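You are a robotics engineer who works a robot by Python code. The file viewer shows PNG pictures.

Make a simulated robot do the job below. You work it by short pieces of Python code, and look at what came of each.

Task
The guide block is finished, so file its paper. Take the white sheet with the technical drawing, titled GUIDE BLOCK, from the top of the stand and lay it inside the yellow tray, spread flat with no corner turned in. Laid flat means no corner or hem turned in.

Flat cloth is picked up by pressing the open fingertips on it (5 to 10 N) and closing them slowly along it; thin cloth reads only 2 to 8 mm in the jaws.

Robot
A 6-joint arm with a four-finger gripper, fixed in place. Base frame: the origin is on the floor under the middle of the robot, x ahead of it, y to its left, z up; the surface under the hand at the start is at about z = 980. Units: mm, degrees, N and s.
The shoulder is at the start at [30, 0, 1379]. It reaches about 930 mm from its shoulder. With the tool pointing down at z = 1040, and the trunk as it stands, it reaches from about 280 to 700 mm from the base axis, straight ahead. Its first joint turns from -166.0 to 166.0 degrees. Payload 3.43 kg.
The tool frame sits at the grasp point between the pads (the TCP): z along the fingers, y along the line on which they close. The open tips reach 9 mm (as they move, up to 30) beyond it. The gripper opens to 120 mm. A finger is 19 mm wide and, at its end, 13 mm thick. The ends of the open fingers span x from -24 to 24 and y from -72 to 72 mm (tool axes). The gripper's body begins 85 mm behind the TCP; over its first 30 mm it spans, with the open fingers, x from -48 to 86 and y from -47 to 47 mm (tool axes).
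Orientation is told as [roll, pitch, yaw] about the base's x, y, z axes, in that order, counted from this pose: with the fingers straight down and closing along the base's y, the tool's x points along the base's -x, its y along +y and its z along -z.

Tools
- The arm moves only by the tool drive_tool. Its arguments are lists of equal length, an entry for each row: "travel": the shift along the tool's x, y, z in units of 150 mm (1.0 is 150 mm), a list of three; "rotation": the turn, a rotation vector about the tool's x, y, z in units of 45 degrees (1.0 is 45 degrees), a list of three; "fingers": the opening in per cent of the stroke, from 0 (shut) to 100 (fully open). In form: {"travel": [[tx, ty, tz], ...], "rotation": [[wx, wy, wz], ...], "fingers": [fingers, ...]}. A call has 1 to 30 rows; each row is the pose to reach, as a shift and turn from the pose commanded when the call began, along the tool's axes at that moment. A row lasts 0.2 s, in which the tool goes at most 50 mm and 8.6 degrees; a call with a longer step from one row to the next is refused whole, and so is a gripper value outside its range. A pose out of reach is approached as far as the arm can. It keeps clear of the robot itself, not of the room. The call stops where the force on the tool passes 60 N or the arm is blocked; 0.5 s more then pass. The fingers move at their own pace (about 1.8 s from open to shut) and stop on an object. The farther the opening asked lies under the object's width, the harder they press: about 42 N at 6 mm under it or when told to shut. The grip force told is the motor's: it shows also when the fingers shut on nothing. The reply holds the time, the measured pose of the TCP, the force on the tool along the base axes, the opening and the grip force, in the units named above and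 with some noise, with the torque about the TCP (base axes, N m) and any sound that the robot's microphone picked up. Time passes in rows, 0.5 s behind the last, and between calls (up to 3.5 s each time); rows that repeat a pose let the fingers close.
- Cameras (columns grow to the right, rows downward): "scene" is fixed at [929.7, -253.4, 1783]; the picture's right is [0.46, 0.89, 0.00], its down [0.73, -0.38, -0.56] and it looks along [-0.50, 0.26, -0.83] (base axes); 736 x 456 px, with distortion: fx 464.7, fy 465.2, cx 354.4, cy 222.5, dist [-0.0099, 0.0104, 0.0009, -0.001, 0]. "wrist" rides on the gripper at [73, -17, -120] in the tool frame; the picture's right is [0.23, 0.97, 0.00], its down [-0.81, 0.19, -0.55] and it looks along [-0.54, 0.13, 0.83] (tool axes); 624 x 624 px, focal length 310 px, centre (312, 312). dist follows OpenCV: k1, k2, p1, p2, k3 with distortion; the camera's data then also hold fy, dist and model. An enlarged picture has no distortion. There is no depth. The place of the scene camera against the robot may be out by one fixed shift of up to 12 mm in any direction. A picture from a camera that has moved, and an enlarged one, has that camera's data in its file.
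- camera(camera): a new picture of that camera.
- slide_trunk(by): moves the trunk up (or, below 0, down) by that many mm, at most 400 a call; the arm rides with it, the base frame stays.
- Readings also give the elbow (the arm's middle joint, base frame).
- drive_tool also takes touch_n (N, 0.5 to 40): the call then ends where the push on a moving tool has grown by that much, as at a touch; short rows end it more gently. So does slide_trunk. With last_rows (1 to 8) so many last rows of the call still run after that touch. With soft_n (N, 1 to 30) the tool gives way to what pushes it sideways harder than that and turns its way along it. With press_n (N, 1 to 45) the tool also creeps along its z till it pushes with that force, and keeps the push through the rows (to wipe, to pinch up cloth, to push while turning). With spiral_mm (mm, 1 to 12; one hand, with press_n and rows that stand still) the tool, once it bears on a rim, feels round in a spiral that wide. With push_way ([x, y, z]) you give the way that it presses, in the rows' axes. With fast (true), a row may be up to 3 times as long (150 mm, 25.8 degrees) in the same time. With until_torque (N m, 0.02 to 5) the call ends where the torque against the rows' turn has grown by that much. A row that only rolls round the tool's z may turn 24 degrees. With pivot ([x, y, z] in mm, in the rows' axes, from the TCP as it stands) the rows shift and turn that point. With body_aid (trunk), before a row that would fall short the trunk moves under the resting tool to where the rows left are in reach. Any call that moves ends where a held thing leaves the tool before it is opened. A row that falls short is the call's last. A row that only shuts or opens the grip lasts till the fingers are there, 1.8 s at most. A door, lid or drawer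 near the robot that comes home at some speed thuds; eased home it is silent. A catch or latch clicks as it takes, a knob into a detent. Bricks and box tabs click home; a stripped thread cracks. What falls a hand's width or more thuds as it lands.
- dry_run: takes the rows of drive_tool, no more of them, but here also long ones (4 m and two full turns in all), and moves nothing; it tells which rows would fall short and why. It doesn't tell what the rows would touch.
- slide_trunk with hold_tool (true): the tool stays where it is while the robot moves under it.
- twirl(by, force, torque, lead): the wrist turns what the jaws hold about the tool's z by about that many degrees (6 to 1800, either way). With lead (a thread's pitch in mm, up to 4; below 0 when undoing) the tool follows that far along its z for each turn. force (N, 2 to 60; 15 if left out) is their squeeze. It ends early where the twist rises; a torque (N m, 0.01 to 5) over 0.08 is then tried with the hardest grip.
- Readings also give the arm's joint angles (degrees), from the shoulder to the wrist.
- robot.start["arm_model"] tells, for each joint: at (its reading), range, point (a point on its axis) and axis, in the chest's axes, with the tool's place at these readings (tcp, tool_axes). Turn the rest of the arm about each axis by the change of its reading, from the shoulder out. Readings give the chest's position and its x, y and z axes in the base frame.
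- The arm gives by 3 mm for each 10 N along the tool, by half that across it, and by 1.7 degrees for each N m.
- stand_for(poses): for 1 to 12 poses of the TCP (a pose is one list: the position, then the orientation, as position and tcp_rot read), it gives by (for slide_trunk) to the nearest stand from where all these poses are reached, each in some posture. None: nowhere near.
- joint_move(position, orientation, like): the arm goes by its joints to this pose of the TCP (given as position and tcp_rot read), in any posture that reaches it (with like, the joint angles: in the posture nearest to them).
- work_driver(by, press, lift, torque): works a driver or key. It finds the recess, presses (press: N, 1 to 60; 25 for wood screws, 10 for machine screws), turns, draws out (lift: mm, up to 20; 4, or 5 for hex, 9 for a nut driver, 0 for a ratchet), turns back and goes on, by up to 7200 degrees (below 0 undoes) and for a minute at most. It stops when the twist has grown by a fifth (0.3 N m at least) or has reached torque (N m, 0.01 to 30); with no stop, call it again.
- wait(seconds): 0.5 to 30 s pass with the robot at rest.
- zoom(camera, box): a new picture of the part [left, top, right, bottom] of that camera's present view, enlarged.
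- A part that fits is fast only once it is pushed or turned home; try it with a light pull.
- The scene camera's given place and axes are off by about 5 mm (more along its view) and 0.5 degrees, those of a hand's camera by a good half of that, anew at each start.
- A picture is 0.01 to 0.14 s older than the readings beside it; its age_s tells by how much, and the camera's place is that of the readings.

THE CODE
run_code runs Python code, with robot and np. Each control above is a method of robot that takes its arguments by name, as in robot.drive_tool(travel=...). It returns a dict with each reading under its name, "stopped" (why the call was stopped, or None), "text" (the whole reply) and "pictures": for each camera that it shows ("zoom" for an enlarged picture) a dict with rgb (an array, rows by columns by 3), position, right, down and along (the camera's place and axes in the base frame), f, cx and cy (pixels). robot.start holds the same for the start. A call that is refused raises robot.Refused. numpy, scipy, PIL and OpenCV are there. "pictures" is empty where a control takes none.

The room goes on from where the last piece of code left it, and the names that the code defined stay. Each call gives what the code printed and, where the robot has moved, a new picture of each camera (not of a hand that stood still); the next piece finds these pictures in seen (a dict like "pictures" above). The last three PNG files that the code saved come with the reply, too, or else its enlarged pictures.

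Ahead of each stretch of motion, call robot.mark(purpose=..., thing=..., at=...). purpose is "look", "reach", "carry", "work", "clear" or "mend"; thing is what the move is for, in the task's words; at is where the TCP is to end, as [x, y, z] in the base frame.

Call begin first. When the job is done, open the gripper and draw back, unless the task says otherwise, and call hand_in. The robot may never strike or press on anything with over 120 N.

Request:
begin()

```text
The code runs in /workdir/runs/start0.
time_s: 0.0
position: [535.7, -153.5, 1249.1]
tcp_rot: [0.0, 0.0, 0.1]
contact_force: [-1.2, 0.3, 0.7]
torque: [-0.04, -0.02, 0.01]
width: 119.9
grip_force: 0.0
joint angles: [16.8, 35.5, 0.0, 87.8, 0.0, 56.6, -16.8]
elbow: [252.5, -67.5, 1645.4]
trunk travel left (down, up): [-290.0, 150.0]
chest position: [0.4, -0.2, 1379.4]
chest axes: [[1.0, -0.0002, 0.0], [0.0002, 1.0, 0.0], [0.0, 0.0, 1.0]]
at 0 s; pictures: scene, wrist
```

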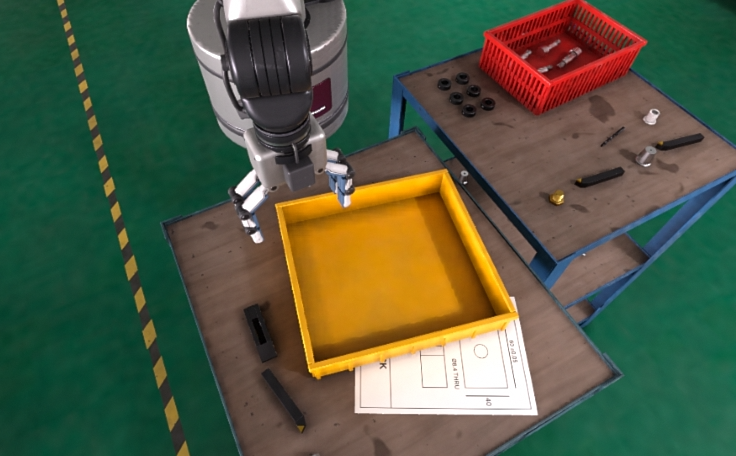

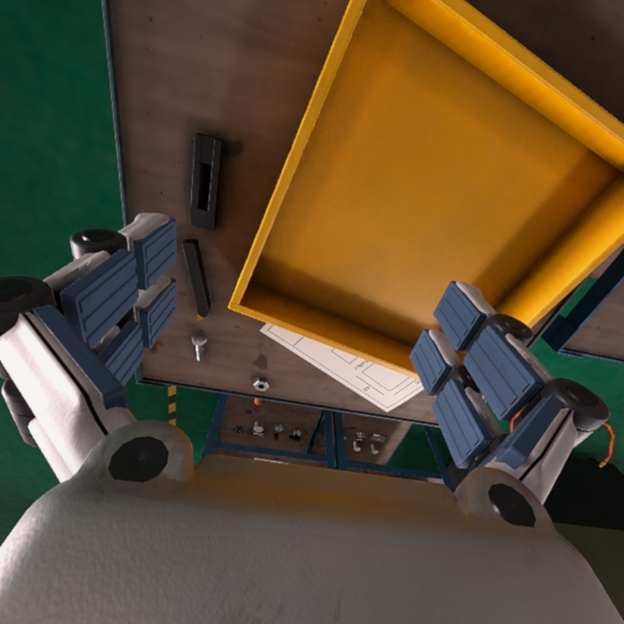

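```python
from PIL import Image
print(robot.start.keys())
for k,v in robot.start.items():
    if k!='pictures': print(k,v)
for k,p in robot.start['pictures'].items():
    print(k,{a:b for a,b in p.items() if a!='rgb'})
z1=robot.zoom(camera='scene',box=[330,270,560,440])
z2=robot.zoom(camera='scene',box=[230,140,580,440])
z3=robot.zoom(camera='wrist',box=[220,250,450,480])
```

```text
dict_keys(['stopped', 'text', 'time_s', 'position', 'tcp_rot', 'contact_force', 'torque', 'width', 'grip_force', 'joint angles', 'elbow', 'trunk travel left (down, up)', 'chest position', 'chest axes', 'pictures', 'arm_model'])
stopped None
text time_s: 0.0
position: [535.7, -153.5, 1249.1]
tcp_rot: [0.0, 0.0, 0.1]
contact_force: [-1.2, 0.3, 0.7]
torque: [-0.04, -0.02, 0.01]
width: 119.9
grip_force: 0.0
joint angles: [16.8, 35.5, 0.0, 87.8, 0.0, 56.6, -16.8]
elbow: [252.5, -67.5, 1645.4]
trunk travel left (down, up): [-290.0, 150.0]
chest position: [0.4, -0.2, 1379.4]
chest axes: [[1.0, -0.0002, 0.0], [0.0002, 1.0, 0.0], [0.0, 0.0, 1.0]]
time_s 0.0
position [535.7, -153.5, 1249.1]
tcp_rot [0.0, 0.0, 0.1]
contact_force [-1.2, 0.3, 0.7]
torque [-0.04, -0.02, 0.01]
width 119.9
grip_force 0.0
joint angles [16.8, 35.5, 0.0, 87.8, 0.0, 56.6, -16.8]
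elbow [252.5, -67.5, 1645.4]
trunk travel left (down, up) [-290.0, 150.0]
chest position [0.4, -0.2, 1379.4]
chest axes [[1.0, -0.0002, 0.0], [0.0002, 1.0, 0.0], [0.0, 0.0, 1.0]]
arm_model {'at': [16.84, 35.52, 0.0, 87.84, 0.0, 56.64, -16.83], 'range': [[-164.0, 164.0], [-84.0, 118.0], [0.0, 0.0], [2.0, 147.0], [-164.0, 164.0], [-115.0, 115.0], [-172.0, 172.0]], 'point': [[30.0, 0.0, -163.8], [30.0, 0.0, 0.0], [89.0, -17.9, 86.3], [255.5, -68.3, 266.3], [358.5, -99.4, 239.7], [535.9, -153.1, 117.7], [535.9, -153.1, 47.7]], 'axis': [[0.0, 0.0, -1.0], [0.2897, 0.9571, 0.0], [0.0, 0.0, 0.0], [0.2897, 0.9571, 0.0], [0.7994, -0.242, -0.55], [0.2897, 0.9571, 0.0], [-0.0001, 0.0, -1.0]], 'slides': [False, False, False, False, False, False, False], 'tcp': [535.9, -153.1, -130.3], 'tool_axes': [[-1.0, 0.0001, 0.0001], [0.0001, 1.0, 0.0], [-0.0001, 0.0, -1.0]]}
scene {'position': array([ 929.7, -253.4, 1783. ]), 'right': array([0.4587, 0.8886, 0.    ]), 'down': array([ 0.7339, -0.3788, -0.5638]), 'along': array([-0.501 ,  0.2586, -0.8259]), 'f': 464.7, 'cx': 354.4, 'cy': 222.5, 'fy': 465.2, 'dist': array([-0.0099,  0.0104,  0.0009, -0.001 ,  0.    ]), 'model': 'radial', 'age_s': 0.082}
wrist {'position': array([ 463.3, -170.3, 1367.7]), 'right': array([-2.272e-01,  9.738e-01, -5.000e-04]), 'down': array([0.8116, 0.1897, 0.5526]), 'along': array([ 0.5383,  0.1251, -0.8334]), 'f': 310.4, 'cx': 312.0, 'cy': 312.0, 'age_s': 0.035}
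at 0 s; pictures: 002_zoom.png, 003_zoom.png, 004_zoom.png
```

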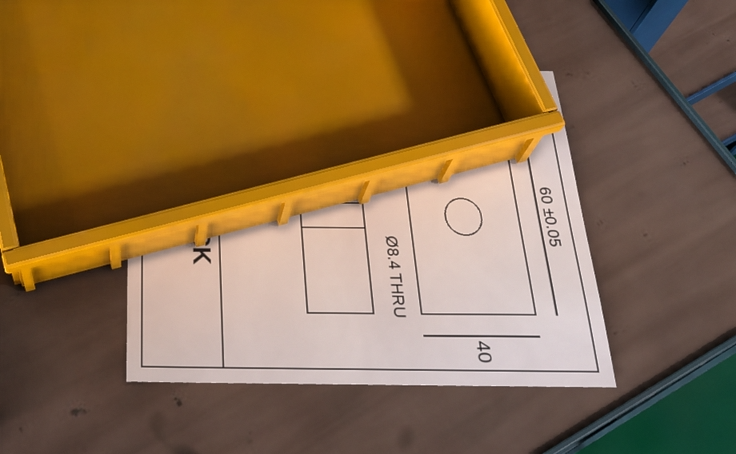

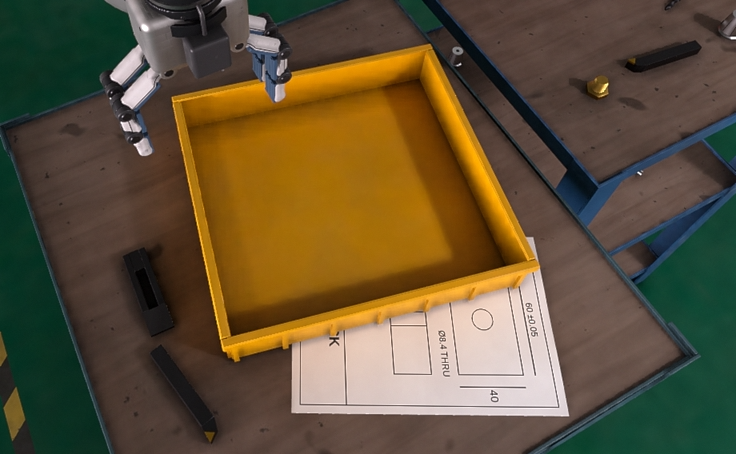

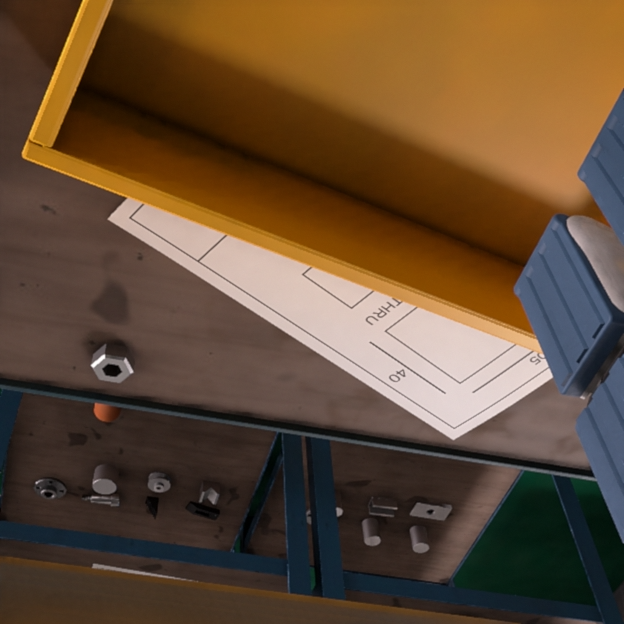

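```python
import cv2
S=robot.start['pictures']['scene']; W=robot.start['pictures']['wrist']
Z1=z1['pictures']['zoom'];Z2=z2['pictures']['zoom'];Z3=z3['pictures']['zoom']
for Z in (Z1,Z2,Z3): print({a:b for a,b in Z.items() if a!='rgb'},Z['rgb'].shape)
def ray(c,u,v):
    if 'dist' in c and c['dist'] is not None and np.any(c['dist']):
        K=np.array([[c['f'],0,c['cx']],[0,c.get('fy',c['f']),c['cy']],[0,0,1]])
        x,y=cv2.undistortPoints(np.array([[[u,v]]],float),K,np.array(c['dist']))[0,0]
    else:
        x=(u-c['cx'])/c['f'];y=(v-c['cy'])/c.get('fy',c['f'])
    d=np.array(c['along'])+x*np.array(c['right'])+y*np.array(c['down'])
    return np.array(c['position'],float),d/np.linalg.norm(d)
def onz(c,u,v,z):
    o,d=ray(c,u,v);return o+d*(z-o[2])/d[2]
def tri(*obs):
    A=np.zeros((3,3));b=np.zeros(3);rs=[]
    for c,u,v in obs:
        o,d=ray(c,u,v);M=np.eye(3)-np.outer(d,d);A+=M;b+=M@o;rs.append((o,M))
    p=np.linalg.solve(A,b)
    return p.round(1),[round(float(np.linalg.norm(M@(p-o))),1) for o,M in rs]
def proj(c,p):
    q=np.array(p,float)-c['position'];z=q@c['along']
    return np.array([c['cx']+c['f']*(q@c['right'])/z,c['cy']+c.get('fy',c['f'])*(q@c['down'])/z])
print('sheet A',tri((Z1,126,381),(Z3,108,217)))
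print('sheet B',tri((Z1,616,387),(Z3,453,439)))
print('tray corner',tri((Z1,4,263),(Z3,23,155)))
for n,uv in dict(A=(126,381),B=(616,387),C=(553,71),Aedge=(128,258)).items(): print(n,onz(Z1,*uv,980).round(1))
for n,uv in dict(t1=(162,222),t2=(416,128),t3=(622,376),t4=(240,455),t5=(493,455)).items(): print(n,onz(S,*uv,980).round(1))
a=robot.zoom(camera='scene',box=[440,260,560,350])
b=robot.zoom(camera='scene',box=[270,320,390,400])
c=robot.zoom(camera='scene',box=[150,100,640,456])
```

```text
{'position': array([ 929.7, -253.4, 1783. ]), 'right': array([0.4587, 0.8886, 0.    ]), 'down': array([ 0.7339, -0.3788, -0.5638]), 'along': array([-0.501 ,  0.2586, -0.8259]), 'f': 1240.6, 'cx': 125.2, 'cy': -126.7, 'age_s': 0.082} (454, 736, 3)
{'position': array([ 929.7, -253.4, 1783. ]), 'right': array([0.4587, 0.8886, 0.    ]), 'down': array([ 0.7339, -0.3788, -0.5638]), 'along': array([-0.501 ,  0.2586, -0.8259]), 'f': 703.0, 'cx': 290.8, 'cy': 125.1, 'age_s': 0.082} (454, 736, 3)
{'position': array([ 463.3, -170.3, 1367.7]), 'right': array([-2.272e-01,  9.738e-01, -5.000e-04]), 'down': array([0.8116, 0.1897, 0.5526]), 'along': array([ 0.5383,  0.1251, -0.8334]), 'f': 842.2, 'cx': 249.6, 'cy': 168.2, 'age_s': 0.035} (624, 624, 3)
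sheet A (array([ 774.7, -178.6,  968.9]), [5.5, 5.5])
sheet B (array([918.4,  91.2, 967.7]), [4.0, 4.0])
tray corner (array([ 694.3, -219.6, 1037.9]), [5.6, 5.6])
A [ 777.4 -174.2  980. ]
B [917.8  90.2 980. ]
C [731.6 189.1 980. ]
Aedge [ 711.1 -138.5  980. ]
t1 [ 256.5 -359.4  980. ]
t2 [264.2 258.8 980. ]
t3 [935.  259.8 980. ]
t4 [ 750.6 -361.7  980. ]
t5 [932.2 -10.7 980. ]
at 0 s; pictures: 005_zoom.png, 006_zoom.png, 007_zoom.png
```

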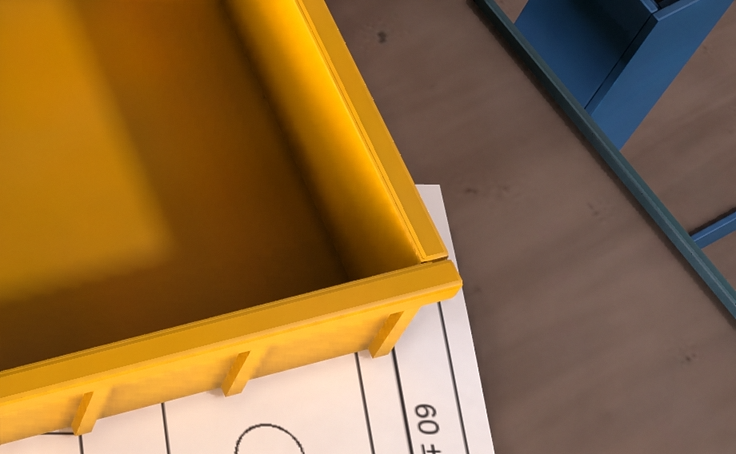

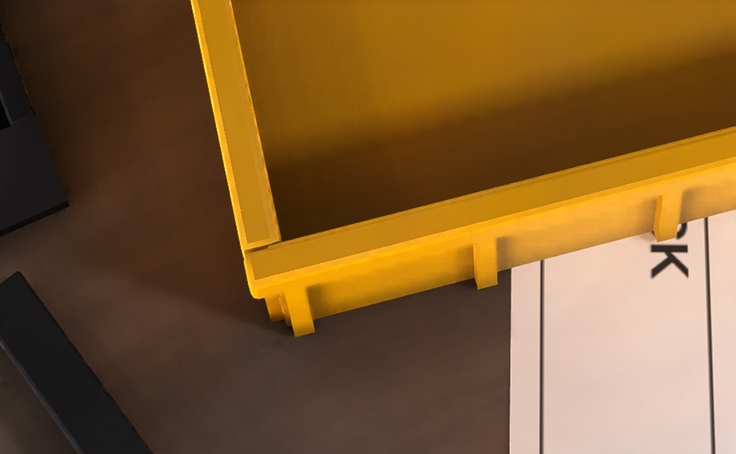

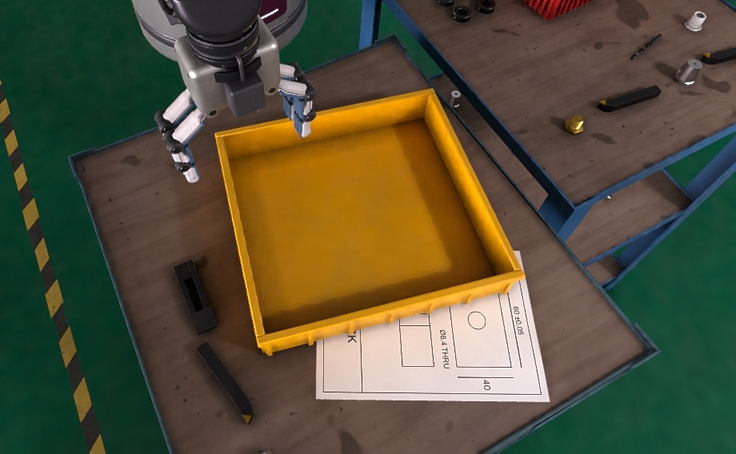

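```python
Za,Zb,Zc=[k['pictures']['zoom'] for k in (a,b,c)]
for z in (970,975,980,985):
    A_=onz(Z3,108,217,z);B_=onz(Z3,453,439,z);print(z,A_.round(1),B_.round(1),np.linalg.norm(A_-B_))
for z in (1040,1050,1060):
    P=[onz(Z2,172,97,z),onz(Z2,431,44,z),onz(Za,460,282,z),onz(Zb,250,282,z)]
    print(z,np.round(P,1).tolist(),[np.linalg.norm(P[i]-P[(i+1)%4]).round(1) for i in range(4)])
print('bottom',onz(Zb,295,336,980),onz(Zb,478,289,980),onz(Zb,655,240,980),onz(Za,372,358,980),onz(Za,226,397,980))
print('wall bottom',onz(Zb,400,298,980),onz(Za,300,368,980))
print('floor',onz(Z2,189,127,983),onz(Z2,421,80,983))
print('wrist', onz(W,229,306,1050),onz(W,352,0,1050),onz(W,415,377,1050),onz(W,624,150,1050),onz(W,470,0,1050))
print('block',onz(S,244,309,1000),onz(S,257,304,1000),onz(S,277,356,1000),onz(S,263,362,1000))
print('tool',onz(S,265,372,990),onz(S,303,432,990))
print('wrist things',onz(W,199,350,985),onz(W,261,384,990), onz(W,138,380,980),onz(W,430,425,980),onz(W,106,10,980))
zz=robot.zoom(camera='wrist',box=[130,100,430,400])
zz2=robot.zoom(camera='scene',box=[215,130,375,260])
zz3=robot.zoom(camera='wrist',box=[324,0,624,300])
```

```text
970 [ 772.8 -184.   970. ] [914.7  85.2 970. ] 304.3037524038741
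975 [ 768.9 -183.8  975. ] [909.  82. 975.] 300.4779571762669
980 [ 765.  -183.7  980. ] [903.3  78.7 980. ] 296.6521619486598
985 [ 761.1 -183.5  985. ] [897.7  75.5 985. ] 292.82636672105264
1040 [[367.5, -139.1, 1040.0], [447.1, 214.9, 1040.0], [778.3, 139.3, 1040.0], [697.9, -214.5, 1040.0]] [np.float64(362.8), np.float64(339.7), np.float64(362.9), np.float64(338.9)]
1050 [[375.1, -140.6, 1050.0], [453.6, 208.6, 1050.0], [780.3, 134.0, 1050.0], [701.0, -215.1, 1050.0]] [np.float64(357.9), np.float64(335.1), np.float64(358.0), np.float64(334.3)]
1060 [[382.7, -142.2, 1060.0], [460.1, 202.3, 1060.0], [782.4, 128.7, 1060.0], [704.1, -215.6, 1060.0]] [np.float64(353.0), np.float64(330.6), np.float64(353.1), np.float64(329.8)]
bottom [ 700.08688317 -206.02714725  980.        ] [ 712.75253728 -150.98029288  980.        ] [724.29610155 -96.15347158 980.        ] [774.71313226 124.62098525 980.        ] [762.62691536  69.73996043 980.        ]
wall bottom [ 704.35864756 -173.13060283  980.        ] [765.93202338  99.48288037 980.        ]
floor [ 383.00080038 -128.77234459  983.        ] [460.54914826 199.89474215 983.        ]
wrist [ 682.90461995 -222.61003947 1050.        ] [ 393.13127849 -156.59575927 1050.        ] [ 743.38821451   45.65820066 1050.        ] [ 431.12797924  114.16822704 1050.        ] [ 373.38704605  -71.93089376 1050.        ]
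block [ 531.31284404 -272.60820392 1000.        ] [ 532.8910342  -248.23980743 1000.        ] [ 638.90841517 -251.81749511 1000.        ] [ 637.60980598 -276.73951437 1000.        ]
tool [ 651.42508405 -280.15488383  990.        ] [ 767.33309979 -260.87483009  990.        ]
wrist things [ 823.4061277  -273.36988103  985.        ] [ 872.46896887 -165.42394798  990.        ] [ 922.54382896 -376.77746381  980.        ] [921.48219031 175.67387247 980.        ] [ 434.85902684 -369.91477792  980.        ]
at 0 s; pictures: 008_zoom.png, 009_zoom.png, 010_zoom.png
```

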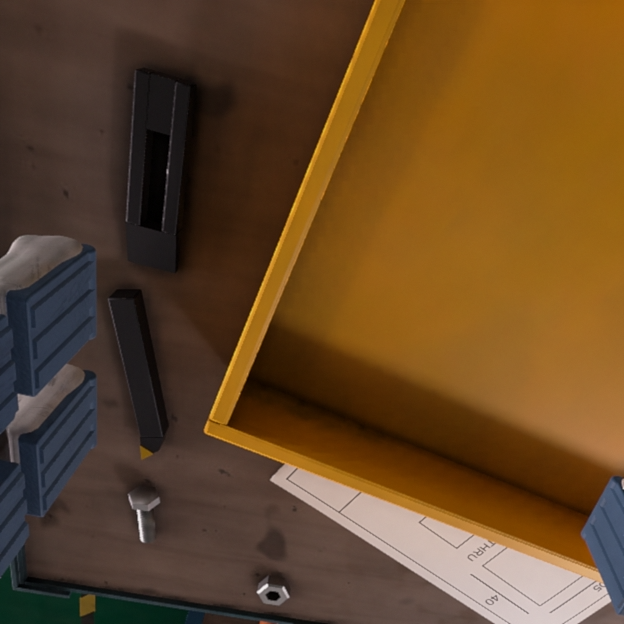

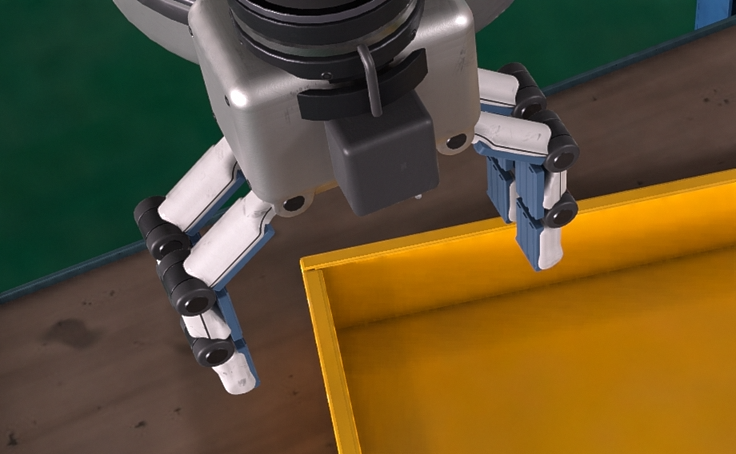

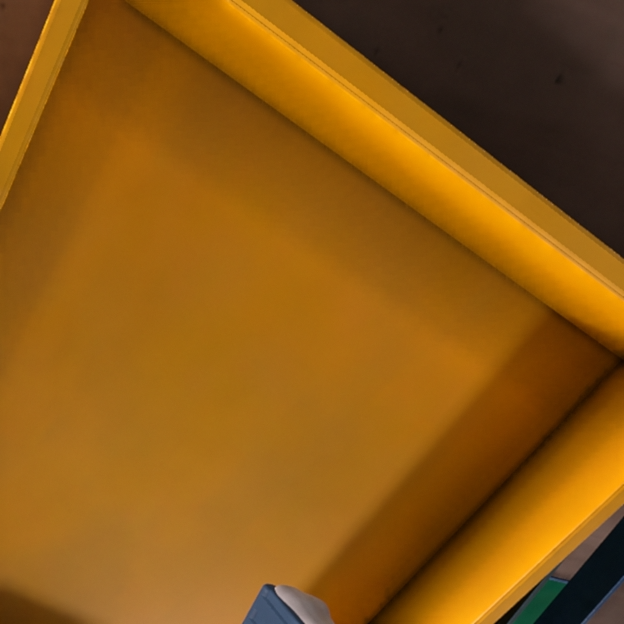

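```python
Zw1=zz['pictures']['zoom'];Zg=zz2['pictures']['zoom'];Zw2=zz3['pictures']['zoom']
def Zm(cam,box): return robot.zoom(camera=cam,box=box)['pictures']['zoom']
Ze1=Zm('scene',[150,185,275,263])
Ze2=Zm('scene',[365,115,490,205])
Ze3=Zm('scene',[200,295,400,445])
```

```text
at 0 s; pictures: 011_zoom.png, 012_zoom.png, 013_zoom.png
```

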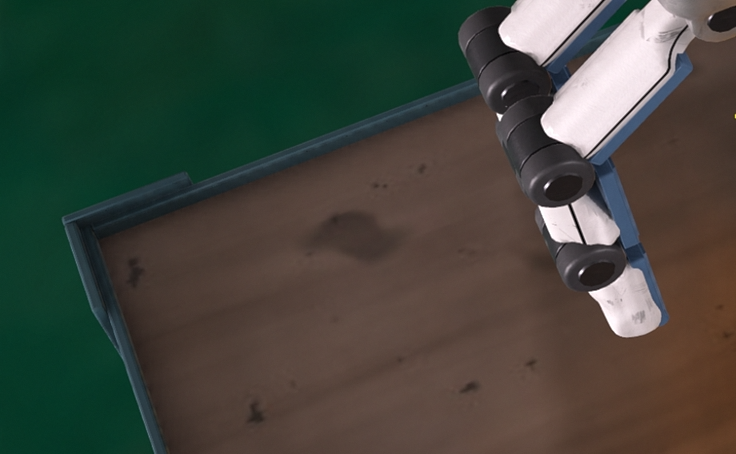

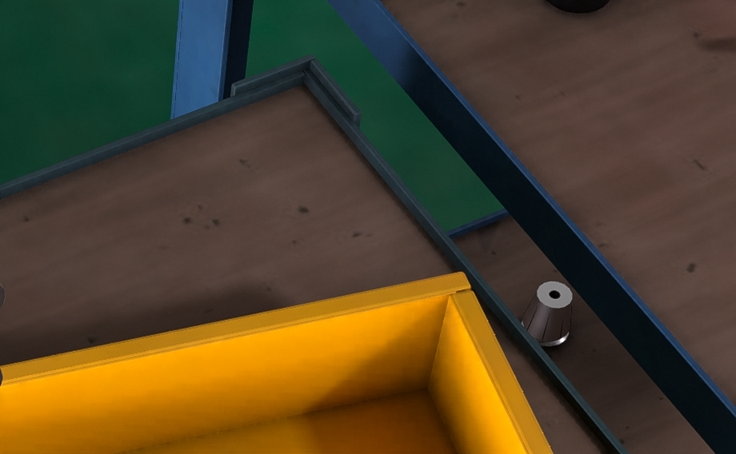

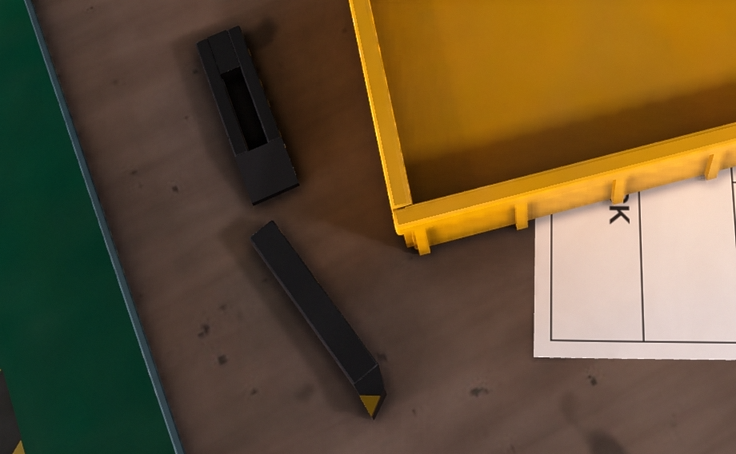

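```python
from scipy.optimize import least_squares
from scipy.spatial.transform import Rotation as Rot, Slerp
def adj(c,p):
    R=Rot.from_rotvec(np.radians(p[3:6])).as_matrix();d=dict(c)
    d['position']=np.array(c['position'])+p[:3]
    for k in('right','down','along'): d[k]=R@np.array(c[k])
    return d
obs=[((Z1,126,381),(Z3,108,217),1),((Z1,616,387),(Z3,453,439),1),((Z1,142,366),(Z3,130,218),1),((Z1,599,372),(Z3,455,429),1),
((Z1,223,368),(Z3,199,261),1),((Z1,307,313),(Z3,303,273),1),((Z1,374,313),(Z3,351,307),1),((Z1,421,314),(Z3,385,331),1),((Z1,536,315),(Z3,461,383),1),
((Zb,282,241),(Z3,53,149),0),((Ze3,374,418),(Zw1,141,460),0),((Ze2,428,389),(Zw2,622,361),0)]
def tri_(*o):
    A=np.zeros((3,3));b=np.zeros(3)
    for c,u,v in o:
        oo,d=ray(c,u,v);M=np.eye(3)-np.outer(d,d);A+=M;b+=M@oo
    return np.linalg.solve(A,b)
def res(x,show=False):
    r=list(x[:3]/7)+list(x[3:6]/0.4)+list(x[6:9]/2)+list(x[9:12]/0.25)+[(x[12]-981)/3]
    P=[]
    for s,w,t in obs:
        cs=adj(s[0],x[:6]);cw=adj(w[0],x[6:12]);p=tri_((cs,*s[1:]),(cw,*w[1:]));P.append(p)
        r+=list((proj(cs,p)-s[1:])/1.)+list((proj(cw,p)-w[1:])/1.)
        if t:r.append((p[2]-x[12])/1.)
    r.append((P[-1][2]-x[12]-4)/2)
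    if show: print(np.round(P,1),np.linalg.norm(P[0]-P[1]))
    return np.array(r)
sol=least_squares(res,np.r_[np.zeros(12),980]);X=sol.x;print(X.round(2),sol.cost);res(X,True)
sc=lambda c:adj(c,X[:6])
zt=X[12]
print('C',onz(sc(Za),440,185,zt))
print('table inner corners',onz(sc(Ze1),99,238,zt),onz(sc(Ze2),304,83,zt),onz(sc(Ze2),612,453,zt),onz(sc(Ze2),0,198,zt))
for p in([535.7+24,-153.5-60,1240],[535.7+24,-153.5-72,1240],[535.7+24,-153.5+60,1240],[535.7+24,-153.5+72,1240]): print(proj(sc(Zg),p),proj(Zg,p))
```

```text
[-4.470e+00 -3.850e+00  2.670e+00 -2.700e-01  4.300e-01 -1.000e-02
  3.600e-01  3.100e-01 -1.300e-01  2.400e-01 -1.700e-01  5.000e-02
  9.808e+02] 6.732318406519275
[[ 766.4 -181.5  980.9]
 [ 907.4   82.8  979.9]
 [ 763.4 -169.   982.1]
 [ 895.7   79.3  981. ]
 [ 787.1 -124.5  980.4]
 [ 782.7  -61.   979.9]
 [ 802.4  -24.2  980.5]
 [ 816.6    2.1  981.1]
 [ 850.5   66.1  981.4]
 [ 682.3 -209.1 1046.7]
 [ 758.2 -271.   997.2]
 [ 446.2  193.1  984.7]] 299.61637987457664
C [721.05875683 182.01991964 980.80230309]
table inner corners [ 253.65028528 -362.17848019  980.80230309] [258.50927996 245.75457857 980.80230309] [509.6990217  245.63544962 980.80230309] [256.8926107   81.5679499  980.80230309]
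[261.98960512 389.51358773] [237.00138042 372.42773162]
[233.55935947 401.40067526] [208.3491619  384.18114175]
[532.15457404 276.55379576] [509.03789297 260.83578984]
[557.83366946 265.81700302] [534.87250424 250.23818876]
at 0 s; pictures: none, as the robot has not moved
```

```python
np.set_printoptions(suppress=True,precision=2)
zr=1047
T=np.array([onz(sc(Zg),300,259,zr),onz(sc(Ze2),463,272,zr),onz(sc(Za),460,278,zr),onz(sc(Zb),251,282,zr)])
print('rim outer',T,[np.linalg.norm(T[i]-T[(i+1)%4]).round(1) for i in range(4)])
Ti=np.array([onz(sc(Zg),322,268,zr),onz(sc(Ze2),451,292,zr),onz(sc(Za),420,262,zr),onz(sc(Zb),282,241,zr)])
print('rim inner',Ti,[np.linalg.norm(Ti[i]-Ti[(i+1)%4]).round(1) for i in range(4)])
tc=T.mean(0);l=(T[1]-T[0]+T[2]-T[3]);l/=np.linalg.norm(l);n=np.array([l[1],-l[0],0]);print(tc,np.degrees(np.arctan2(l[1],l[0])))
loc=lambda p:np.array([(p-tc)@n,(p-tc)@l])
print('rim',[loc(p) for p in T],[loc(p) for p in Ti])
print('ribs',[loc(onz(sc(c),u,v,zt+1)) for c,u,v in[(Zb,305,334),(Zb,487,287),(Zb,665,238),(Za,381,356),(Za,234,395),(Za,82,433)]])
print('wall bottom',[loc(onz(sc(c),u,v,zt+1)) for c,u,v in[(Zb,400,298),(Za,300,368)]])
print('floor',loc(onz(sc(Ze2),428,389,985)),loc(onz(sc(Zg),339,328,985)))
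A_=onz(sc(Z1),126,381,zt);B_=onz(sc(Z1),616,387,zt);C_=onz(sc(Za),440,185,zt);D_=A_+C_-B_
print('sheet',A_,B_,C_,D_,[loc(p) for p in(A_,B_,C_,D_)])
g=tc+n*161;print('front wall mid',g)
for lean in (0,3,6,10,15):
    R=Rot.from_rotvec(-np.radians(lean)*l)*Rot.from_euler('z',77.3,degrees=True)
    e=R.as_euler('xyz',degrees=True)
    r=robot.stand_for(poses=[[g[0],g[1],1035,*e]]);print(lean,e,r['text'])
```

```text
rim outer [[ 358.04 -147.13 1047.  ]
 [ 438.31  204.94 1047.  ]
 [ 768.21  130.25 1047.  ]
 [ 688.83 -221.74 1047.  ]] [np.float64(361.1), np.float64(338.3), np.float64(360.8), np.float64(339.1)]
rim inner [[ 369.77 -138.44 1047.  ]
 [ 445.12  194.48 1047.  ]
 [ 757.42  121.99 1047.  ]
 [ 682.33 -209.26 1047.  ]] [np.float64(341.3), np.float64(320.6), np.float64(339.6), np.float64(320.5)]
[ 563.35   -8.42 1047.  ] 77.22350828230333
rim [array([-169.55, -180.68]), array([-169.13,  180.42]), array([169.13, 180.54]), array([ 169.55, -180.28])] [array([-160.02, -169.61]), array([-160.17,  171.73]), array([160.43, 170.09]), array([ 160.46, -169.55])]
ribs [array([ 167.92, -169.22]), array([ 168.14, -112.82]), array([167.47, -56.36]), array([168.23, 170.28]), array([168.38, 113.79]), array([167.73,  56.76])]
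wall bottom [array([ 164.69, -139.13]), array([165.04, 140.46])]
floor [-158.5   170.45] [-160.84 -167.73]
sheet [ 766.37 -181.62  980.8 ] [907.36  82.69 980.8 ] [721.06 182.02 980.8 ] [580.07 -82.29 980.8 ] [array([ 236.3 , -124.01]), array([315.35, 164.93]), array([111.69, 220.6 ]), array([ 32.65, -68.34])]
front wall mid [ 720.36  -44.02 1047.  ]
0 [ 0.   0.  77.3] by: None
3 [-3.   0.  77.3] by: None
6 [-6.    0.01 77.3 ] by: None
10 [-10.     0.01  77.3 ] by: -100.0
15 [-15.     0.02  77.3 ] by: -100.0
at 0 s; pictures: scene, wrist
```

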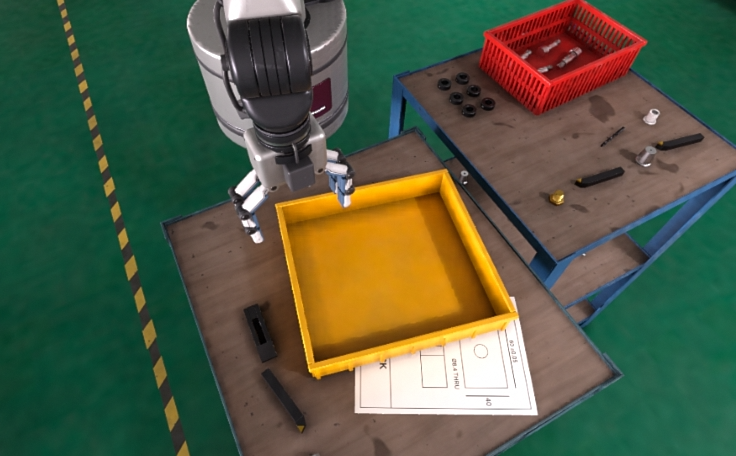

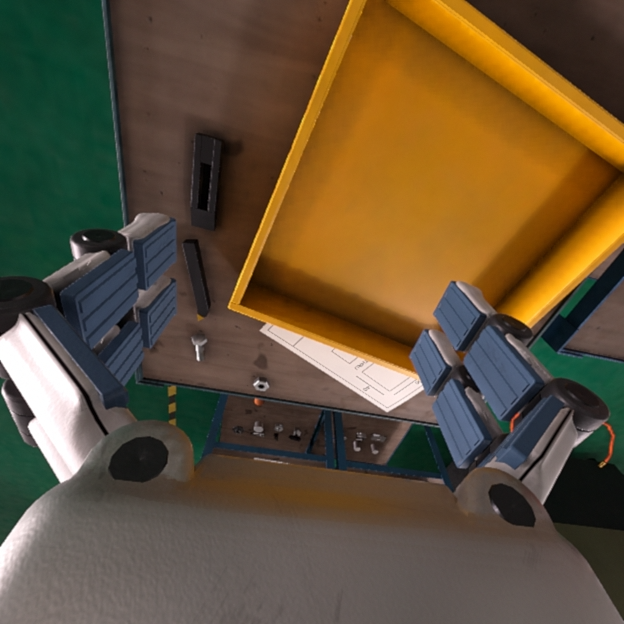

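```python
R0=Rot.from_matrix(np.diag([-1.,1,-1]))
def Rt(yaw,lean=0.):  # lean>0: fingers point toward tool -y (away from the robot for yaw ~90)
    return Rot.from_euler('xyz',[-lean,0,yaw],degrees=True)*R0
cmd={'p':np.array([535.9,-153.3,1249.1]),'R':Rt(0.),'f':100.}
def rows(poses,base=None):
    base=base or cmd
    tr=[];ro=[];fi=[]
    for p,R,f in poses:
        tr.append((base['R'].inv().apply(np.array(p,float)-base['p'])/150).tolist())
        ro.append(((base['R'].inv()*R).as_rotvec(degrees=True)/45).tolist());fi.append(float(f))
    return dict(travel=tr,rotation=ro,fingers=fi)
g=tc+n*164
for dz in (0,100):
  for lean in (0,2,4,6,8,10):
    r=robot.dry_run(**rows([([g[0],g[1],1040+dz],Rt(77.2,lean),40)]));print(dz,lean,r['text'])
for dz in (0,100):
  for x in (680,690,700,710):
    r=robot.dry_run(**rows([([x,25,1000+dz],Rt(62),40)]));print(dz,x,r['text'])
```

```text
0 0 would fall short: row 1 (row 1: the arm is stretched; short by 23.0 mm and 6.0 degrees; no clear posture reaches the last pose from here; it does with the tool turned by [-7.0, -29.0, 0.0] degrees about the base axes; with body_aid the robot looks for a place from which the rows are in reach)
0 2 would fall short: row 1 (row 1: the arm is stretched; short by 11.0 mm and 3.0 degrees; no clear posture reaches the last pose from here; it does with the tool turned by [-3.0, -15.0, 0.0] degrees about the base axes; with body_aid the robot looks for a place from which the rows are in reach)
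0 4 every row is in reach
0 6 every row is in reach
0 8 every row is in reach
0 10 every row is in reach
100 0 would fall short: row 1 (row 1: the arm is stretched; short by 13.0 mm and 4.0 degrees; no clear posture reaches the last pose from here; it does with the tool turned by [-3.0, -15.0, 0.0] degrees about the base axes; with body_aid the robot looks for a place from which the rows are in reach)
100 2 every row is in reach
100 4 every row is in reach
100 6 every row is in reach
100 8 every row is in reach
100 10 every row is in reach
0 680 every row is in reach
0 690 every row is in reach
0 700 every row is in reach
0 710 would fall short: row 1 (row 1: the arm is stretched; short by 13.0 mm and 2.0 degrees; the last pose is in reach with the trunk moved by -50.0 mm; with body_aid the robot looks for a place from which the rows are in reach)
100 680 every row is in reach
100 690 every row is in reach
100 700 every row is in reach
100 710 every row is in reach
at 0 s; pictures: scene, wrist
```

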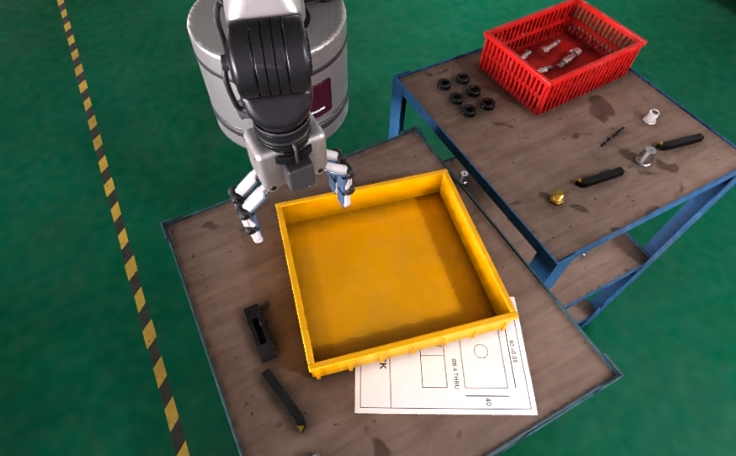

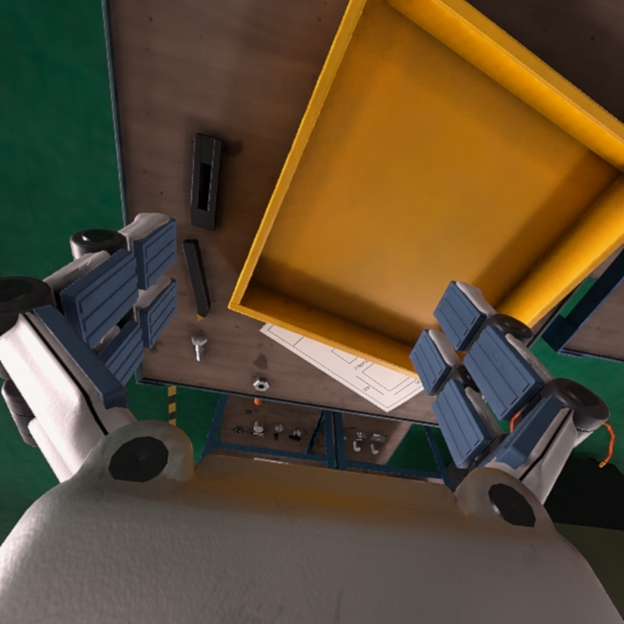

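```python
from scipy.interpolate import PchipInterpolator, CubicSpline
def meas(r): return np.array(r['position'],float),Rot.from_euler('xyz',r['tcp_rot'],degrees=True)*R0
def sync(r):
    cmd['p'],cmd['R']=meas(r)
def path(wps,v=35.,w=7.,ease=True):
    pts=[(cmd['p'],cmd['R'],cmd['f'])]+[(np.array(p,float),R,f) for p,R,f in wps]
    d=[max(np.linalg.norm(b[0]-a[0])/v,np.degrees((a[1].inv()*b[1]).magnitude())/w,1e-3) for a,b in zip(pts,pts[1:])]
    s=np.r_[0,np.cumsum(d)]
    Y=np.array([np.r_[p,(cmd['R'].inv()*R).as_rotvec(),f] for p,R,f in pts])
    I=PchipInterpolator(s,Y,axis=0)
    N=int(np.ceil(s[-1]))+(2 if ease else 0)
    wgt=np.ones(N)
    if ease:
        for i in range(N): wgt[i]=min(1,(i+1)/3,(N-i)/3)
    u=np.cumsum(wgt)/wgt.sum()*s[-1]
    return [(y[:3],cmd['R']*Rot.from_rotvec(y[3:6]),float(np.clip(y[6],0,100))) for y in I(np.minimum(u,s[-1]))]
def run(poses,**k):
    r=robot.drive_tool(**rows(poses),**k)
    if r['stopped'] or 'press_n' in k or 'soft_n' in k: sync(r)
    else: cmd['p'],cmd['R']=np.array(poses[-1][0],float),poses[-1][1]
    cmd['f']=poses[-1][2]
    print({k:r.get(k) for k in('stopped','time_s','position','tcp_rot','contact_force','torque','width','grip_force','joint angles')})
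    return r
robot.mark(purpose='reach',thing='yellow tray',at=[float(g[0]),float(g[1]),1048.])
r=robot.slide_trunk(by=-70);print(r['text']);sync(r)
Rg=Rt(77.2,5)
gp=np.array([g[0],g[1],1048.]);pre=gp-Rg.apply([0,0,45.])
P=path([(pre+[-40,-18,35],Rt(62,4),50),(pre,Rg,40)])
d=robot.dry_run(**rows(P));print(len(P),d['text'])
if 'every row' in d['text']: r=run(P)
```

```text
time_s: 1.5
position: [536.2, -152.8, 1178.6]
tcp_rot: [0.0, 0.0, 0.1]
contact_force: [0.7, -0.7, 0.1]
torque: [-0.02, 0.03, 0.02]
width: 119.9
grip_force: 0.1
joint angles: [16.9, 35.5, 0.0, 87.8, 0.0, 56.7, -16.8]
elbow: [254.7, -64.9, 1575.4]
trunk travel left (down, up): [-220.0, 220.0]
chest position: [0.9, 0.4, 1309.6]
chest axes: [[1.0, 0.0, 0.0001], [0.0, 1.0, 0.0], [-0.0001, 0.0, 1.0]]
14 every row is in reach
{'stopped': None, 'time_s': 4.9, 'position': [718.3, -44.5, 1092.2], 'tcp_rot': [-5.0, 0.0, 77.2], 'contact_force': [0.2, 0.0, 0.1], 'torque': [-0.03, 0.01, -0.03], 'width': 49.7, 'grip_force': 0.0, 'joint angles': [3.5, 70.0, 0.0, 36.2, -0.8, 68.8, -80.3]}
at 5 s; pictures: scene, wrist
```

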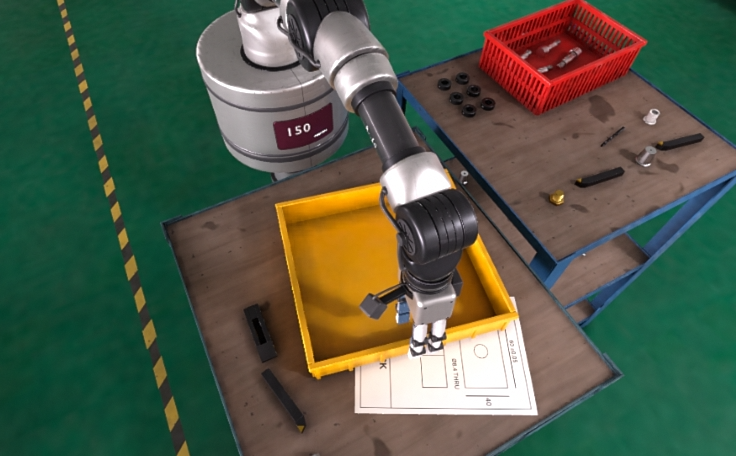

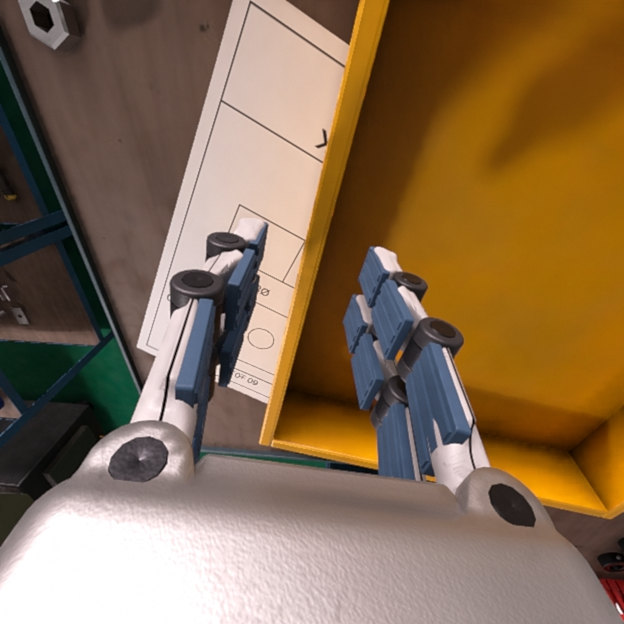

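```python
W1=seen['wrist'];S1=seen['scene']
for uv in[(360,0),(389,0),(260,443),(272,440),(311,226),(329,226),(608,518)]:
    print(uv,loc(onz(W1,*uv,1047)))
print(onz(W1,137,346,981),onz(W1,221,100,981),onz(W1,240,205,981))
print(tri((W1,272,440),(sc(Za),420,262)))
p,R=meas(r)
for q in([24,24,20],[24,24,25],[24,24,30],[24,-24,25],[24,24,-10]): print(q,proj(W1,p+R.apply(q)))
Zf=Zm('wrist',[200,190,470,460])
```

```text
(360, 0) [ 170.37 -111.41]
(389, 0) [ 159.66 -113.71]
(260, 443) [168.73 178.7 ]
(272, 440) [159.14 170.65]
(311, 226) [168.81 -21.85]
(329, 226) [159.45 -24.31]
(608, 518) [-165.01  176.25]
[905.56  82.19 981.  ] [ 786.31 -124.84  981.  ] [781.77 -60.59 981.  ]
(array([ 756.8,  122.5, 1046.7]), [0.6, 0.6])
[24, 24, 20] [373.2  251.47]
[24, 24, 25] [371.53 247.46]
[24, 24, 30] [369.95 243.66]
[24, -24, 25] [274.47 225.34]
[24, 24, -10] [385.59 281.25]
at 5 s; pictures: 045_zoom.png
```

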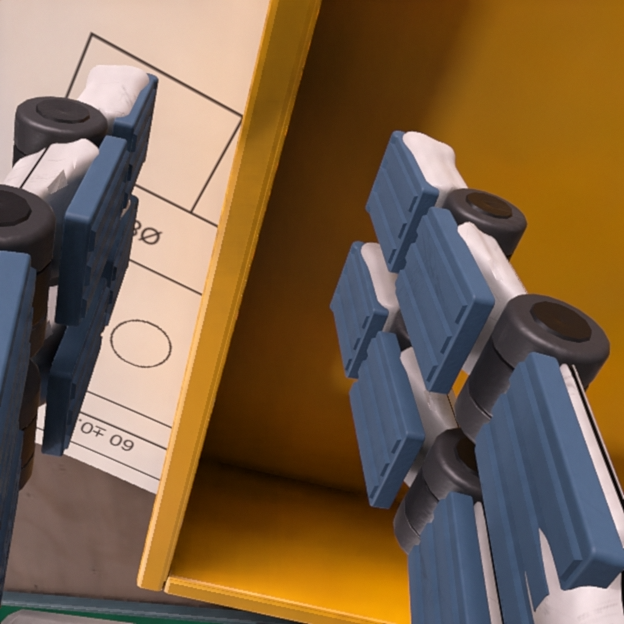

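```python
gp=np.array([*(tc+n*164.2)[:2],1049.])
P=path([(gp,Rg,30)],v=25)
P+=[(gp,Rg,3)]
r=run(P)
if not r['stopped'] and r['width']>5:
    yawT=89.5;n2=np.array([np.sin(np.radians(yawT)),-np.cos(np.radians(yawT)),0]);tc2=np.array([429.,44,1047])
    gp2=np.array([*(tc2+n2*164.2)[:2],1049.])
    robot.mark(purpose='carry',thing='yellow tray',at=gp2.round(1).tolist())
    r=run(path([(gp-n*5.5+[0,0,25],Rg,3)],v=12))
```

```text
{'stopped': None, 'time_s': 7.5, 'position': [721.6, -45.6, 1048.2], 'tcp_rot': [-3.6, 0.0, 77.3], 'contact_force': [2.3, 0.6, -0.4], 'torque': [0.2, 0.81, 0.1], 'width': 4.9, 'grip_force': 40.4, 'joint angles': [3.5, 77.0, 0.0, 29.4, -0.6, 70.1, -80.7]}
at 8 s; pictures: scene, wrist
```

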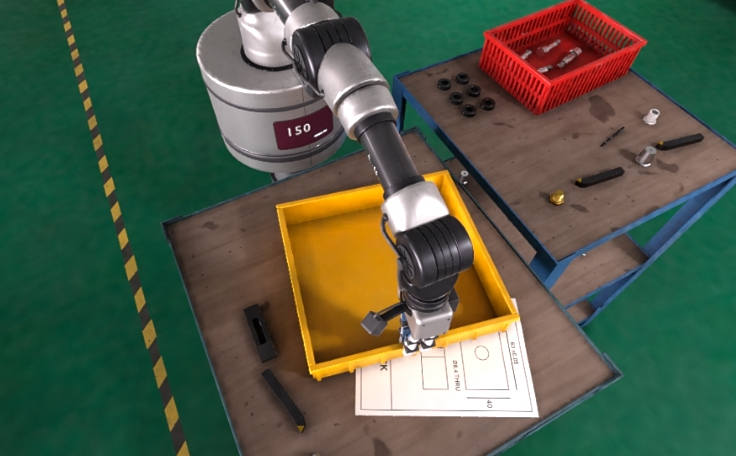

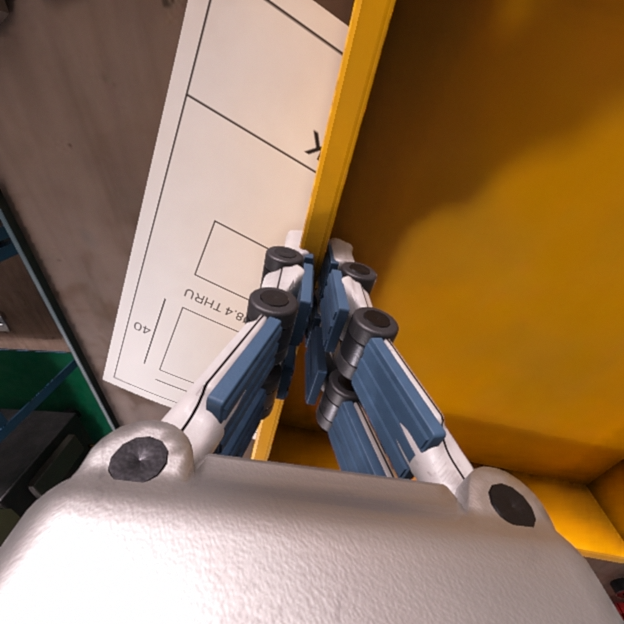

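```python
Z1b=Zm('scene',[330,270,560,440]);Ze2b=Zm('scene',[365,115,490,205])
def track(I0,I1,u,v,h=14,s=40):
    a=cv2.cvtColor(I0['rgb'],cv2.COLOR_RGB2GRAY);b=cv2.cvtColor(I1['rgb'],cv2.COLOR_RGB2GRAY)
    t=a[v-h:v+h+1,u-h:u+h+1];y0=max(0,v-s);x0=max(0,u-s);m=cv2.matchTemplate(b[y0:v+s,x0:u+s],t,cv2.TM_CCOEFF_NORMED)
    _,mx,_,(x,y)=cv2.minMaxLoc(m);return x+x0+h,y+y0+h,mx
for nm,I0,I1,u,v,z in[('A',Z1,Z1b,126,381,zt),('B',Z1,Z1b,616,387,zt),('C',Z1,Z1b,553,71,zt),('T3',Z1,Z1b,560,118,1047),('T2',Ze2,Ze2b,463,278,1047)]:
    u1,v1,m=track(I0,I1,u,v);print(nm,onz(sc(I1),u1,v1,z)-onz(sc(I0),u,v,z),round(m,2))
```

```text
A [ 3.15 -0.24  0.  ] 0.99
B [ 3.1  -0.28  0.  ] 0.92
C [ 3.45 -0.08 -0.  ] 0.98
T3 [ 3.03 -0.04  0.  ] 0.98
T2 [3.7 0.  0. ] 0.99
at 8 s; pictures: 048_zoom.png, 049_zoom.png
```

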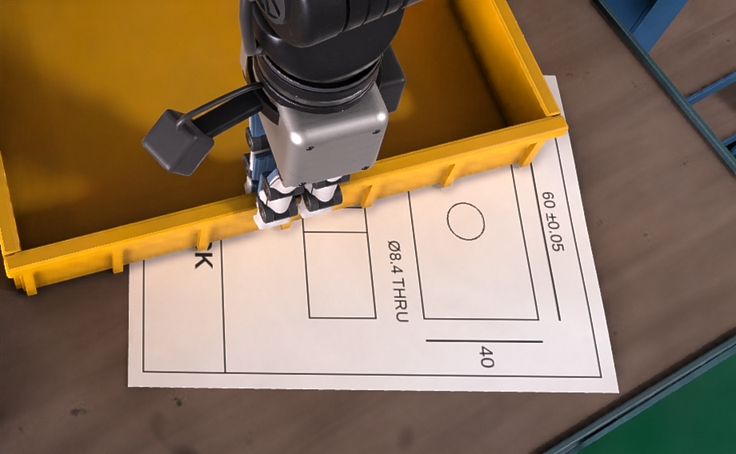

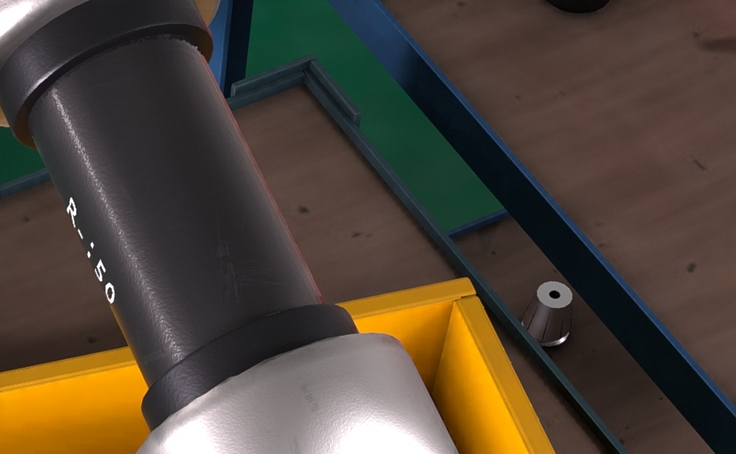

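```python
yawT=89.5
robot.mark(purpose='carry',thing='yellow tray',at=[588.,1.,1049.])
P=path([([728.,0.,1048.5],Rt(90.,5),3)],v=12,w=3.5)
d=robot.dry_run(**rows(P));print(len(P),d['text'])
if 'every row' in d['text']: r=run(P)
Z2c=Zm('scene',[240,150,600,440])
```

```text
6 every row is in reach
{'stopped': None, 'time_s': 9.3, 'position': [723.4, -1.3, 1048.5], 'tcp_rot': [-3.4, -0.1, 89.0], 'contact_force': [0.2, 1.6, -0.1], 'torque': [0.12, 0.93, -0.45], 'width': 4.9, 'grip_force': 40.6, 'joint angles': [0.1, 78.5, 0.0, 26.3, -0.1, 71.8, -89.0]}
at 9 s; pictures: scene, wrist, 052_zoom.png
```

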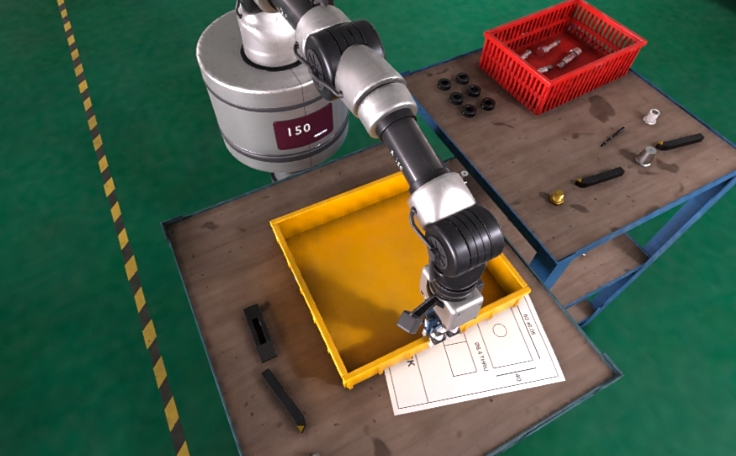

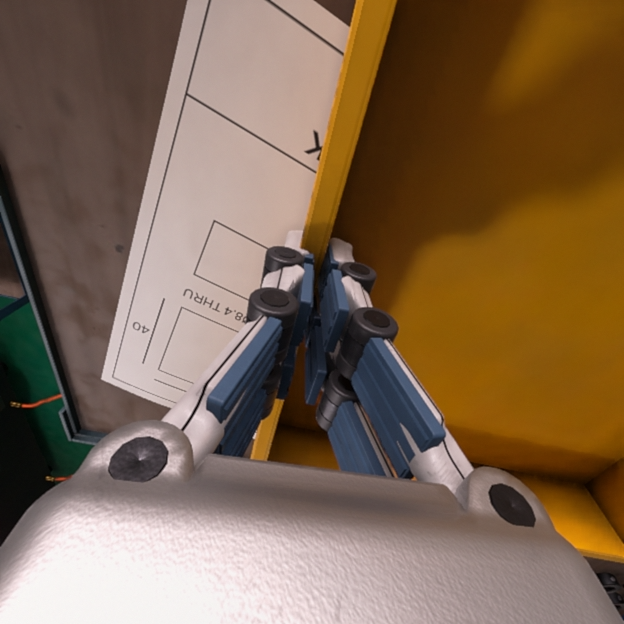

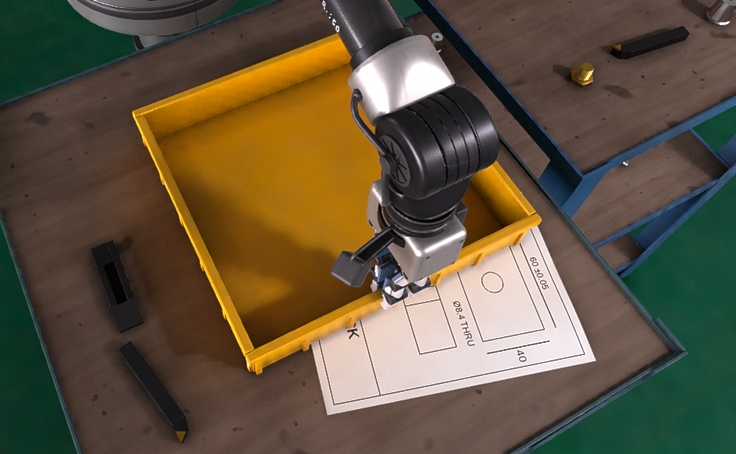

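```python
c=sc(Z2c)
T1_=onz(c,133,112,1047);T4_=onz(c,247,362,1047);T3_=onz(c,541,217,1047)
print(T1_,T4_,T3_,(T1_+T3_)/2,np.degrees(np.arctan2(*(T3_-T4_)[1::-1])))
A1=onz(c,328,415,zt);B1=onz(c,596,360,zt);e=(B1-A1)/np.linalg.norm(B1-A1);s_=np.array([e[1],-e[0],0])
C1=B1-211*s_;D1=A1-211*s_
print(A1,B1,C1,D1,np.degrees(np.arctan2(e[1],e[0])))
```

```text
[ 392.44 -171.7  1047.  ] [ 729.73 -182.35 1047.  ] [ 738.64  181.32 1047.  ] [ 565.54    4.81 1047.  ] 88.59744333391734
[ 799.95 -124.82  980.8 ] [885.02 161.81 980.8 ] [682.74 221.84 980.8 ] [597.67 -64.79 980.8 ] 73.47032064050289
at 9 s; pictures: none, as the robot has not moved
```

```python
P=path([([723.,0.,1065.],Rt(89.5,4),3)],v=10,ease=False)
old=dict(cmd);cmd['p'],cmd['R']=P[-1][0],P[-1][1]
P+=path([([588.,1.,1064.],Rt(89.5,2.6),3)],v=20)
cmd.update(old)
d=robot.dry_run(**rows(P));print(len(P),d['text'])
if 'every row' in d['text']: r=run(P)
Z2d=Zm('scene',[215,120,600,440])
```

```text
11 every row is in reach
{'stopped': None, 'time_s': 11.8, 'position': [587.9, 0.9, 1064.3], 'tcp_rot': [-2.7, 0.1, 89.2], 'contact_force': [0.1, -0.1, -3.5], 'torque': [0.13, -0.05, -0.04], 'width': 3.8, 'grip_force': 40.0, 'joint angles': [-0.1, 48.3, 0.0, 86.5, 0.0, 42.5, -89.2]}
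at 12 s; pictures: scene, wrist, 056_zoom.png
```

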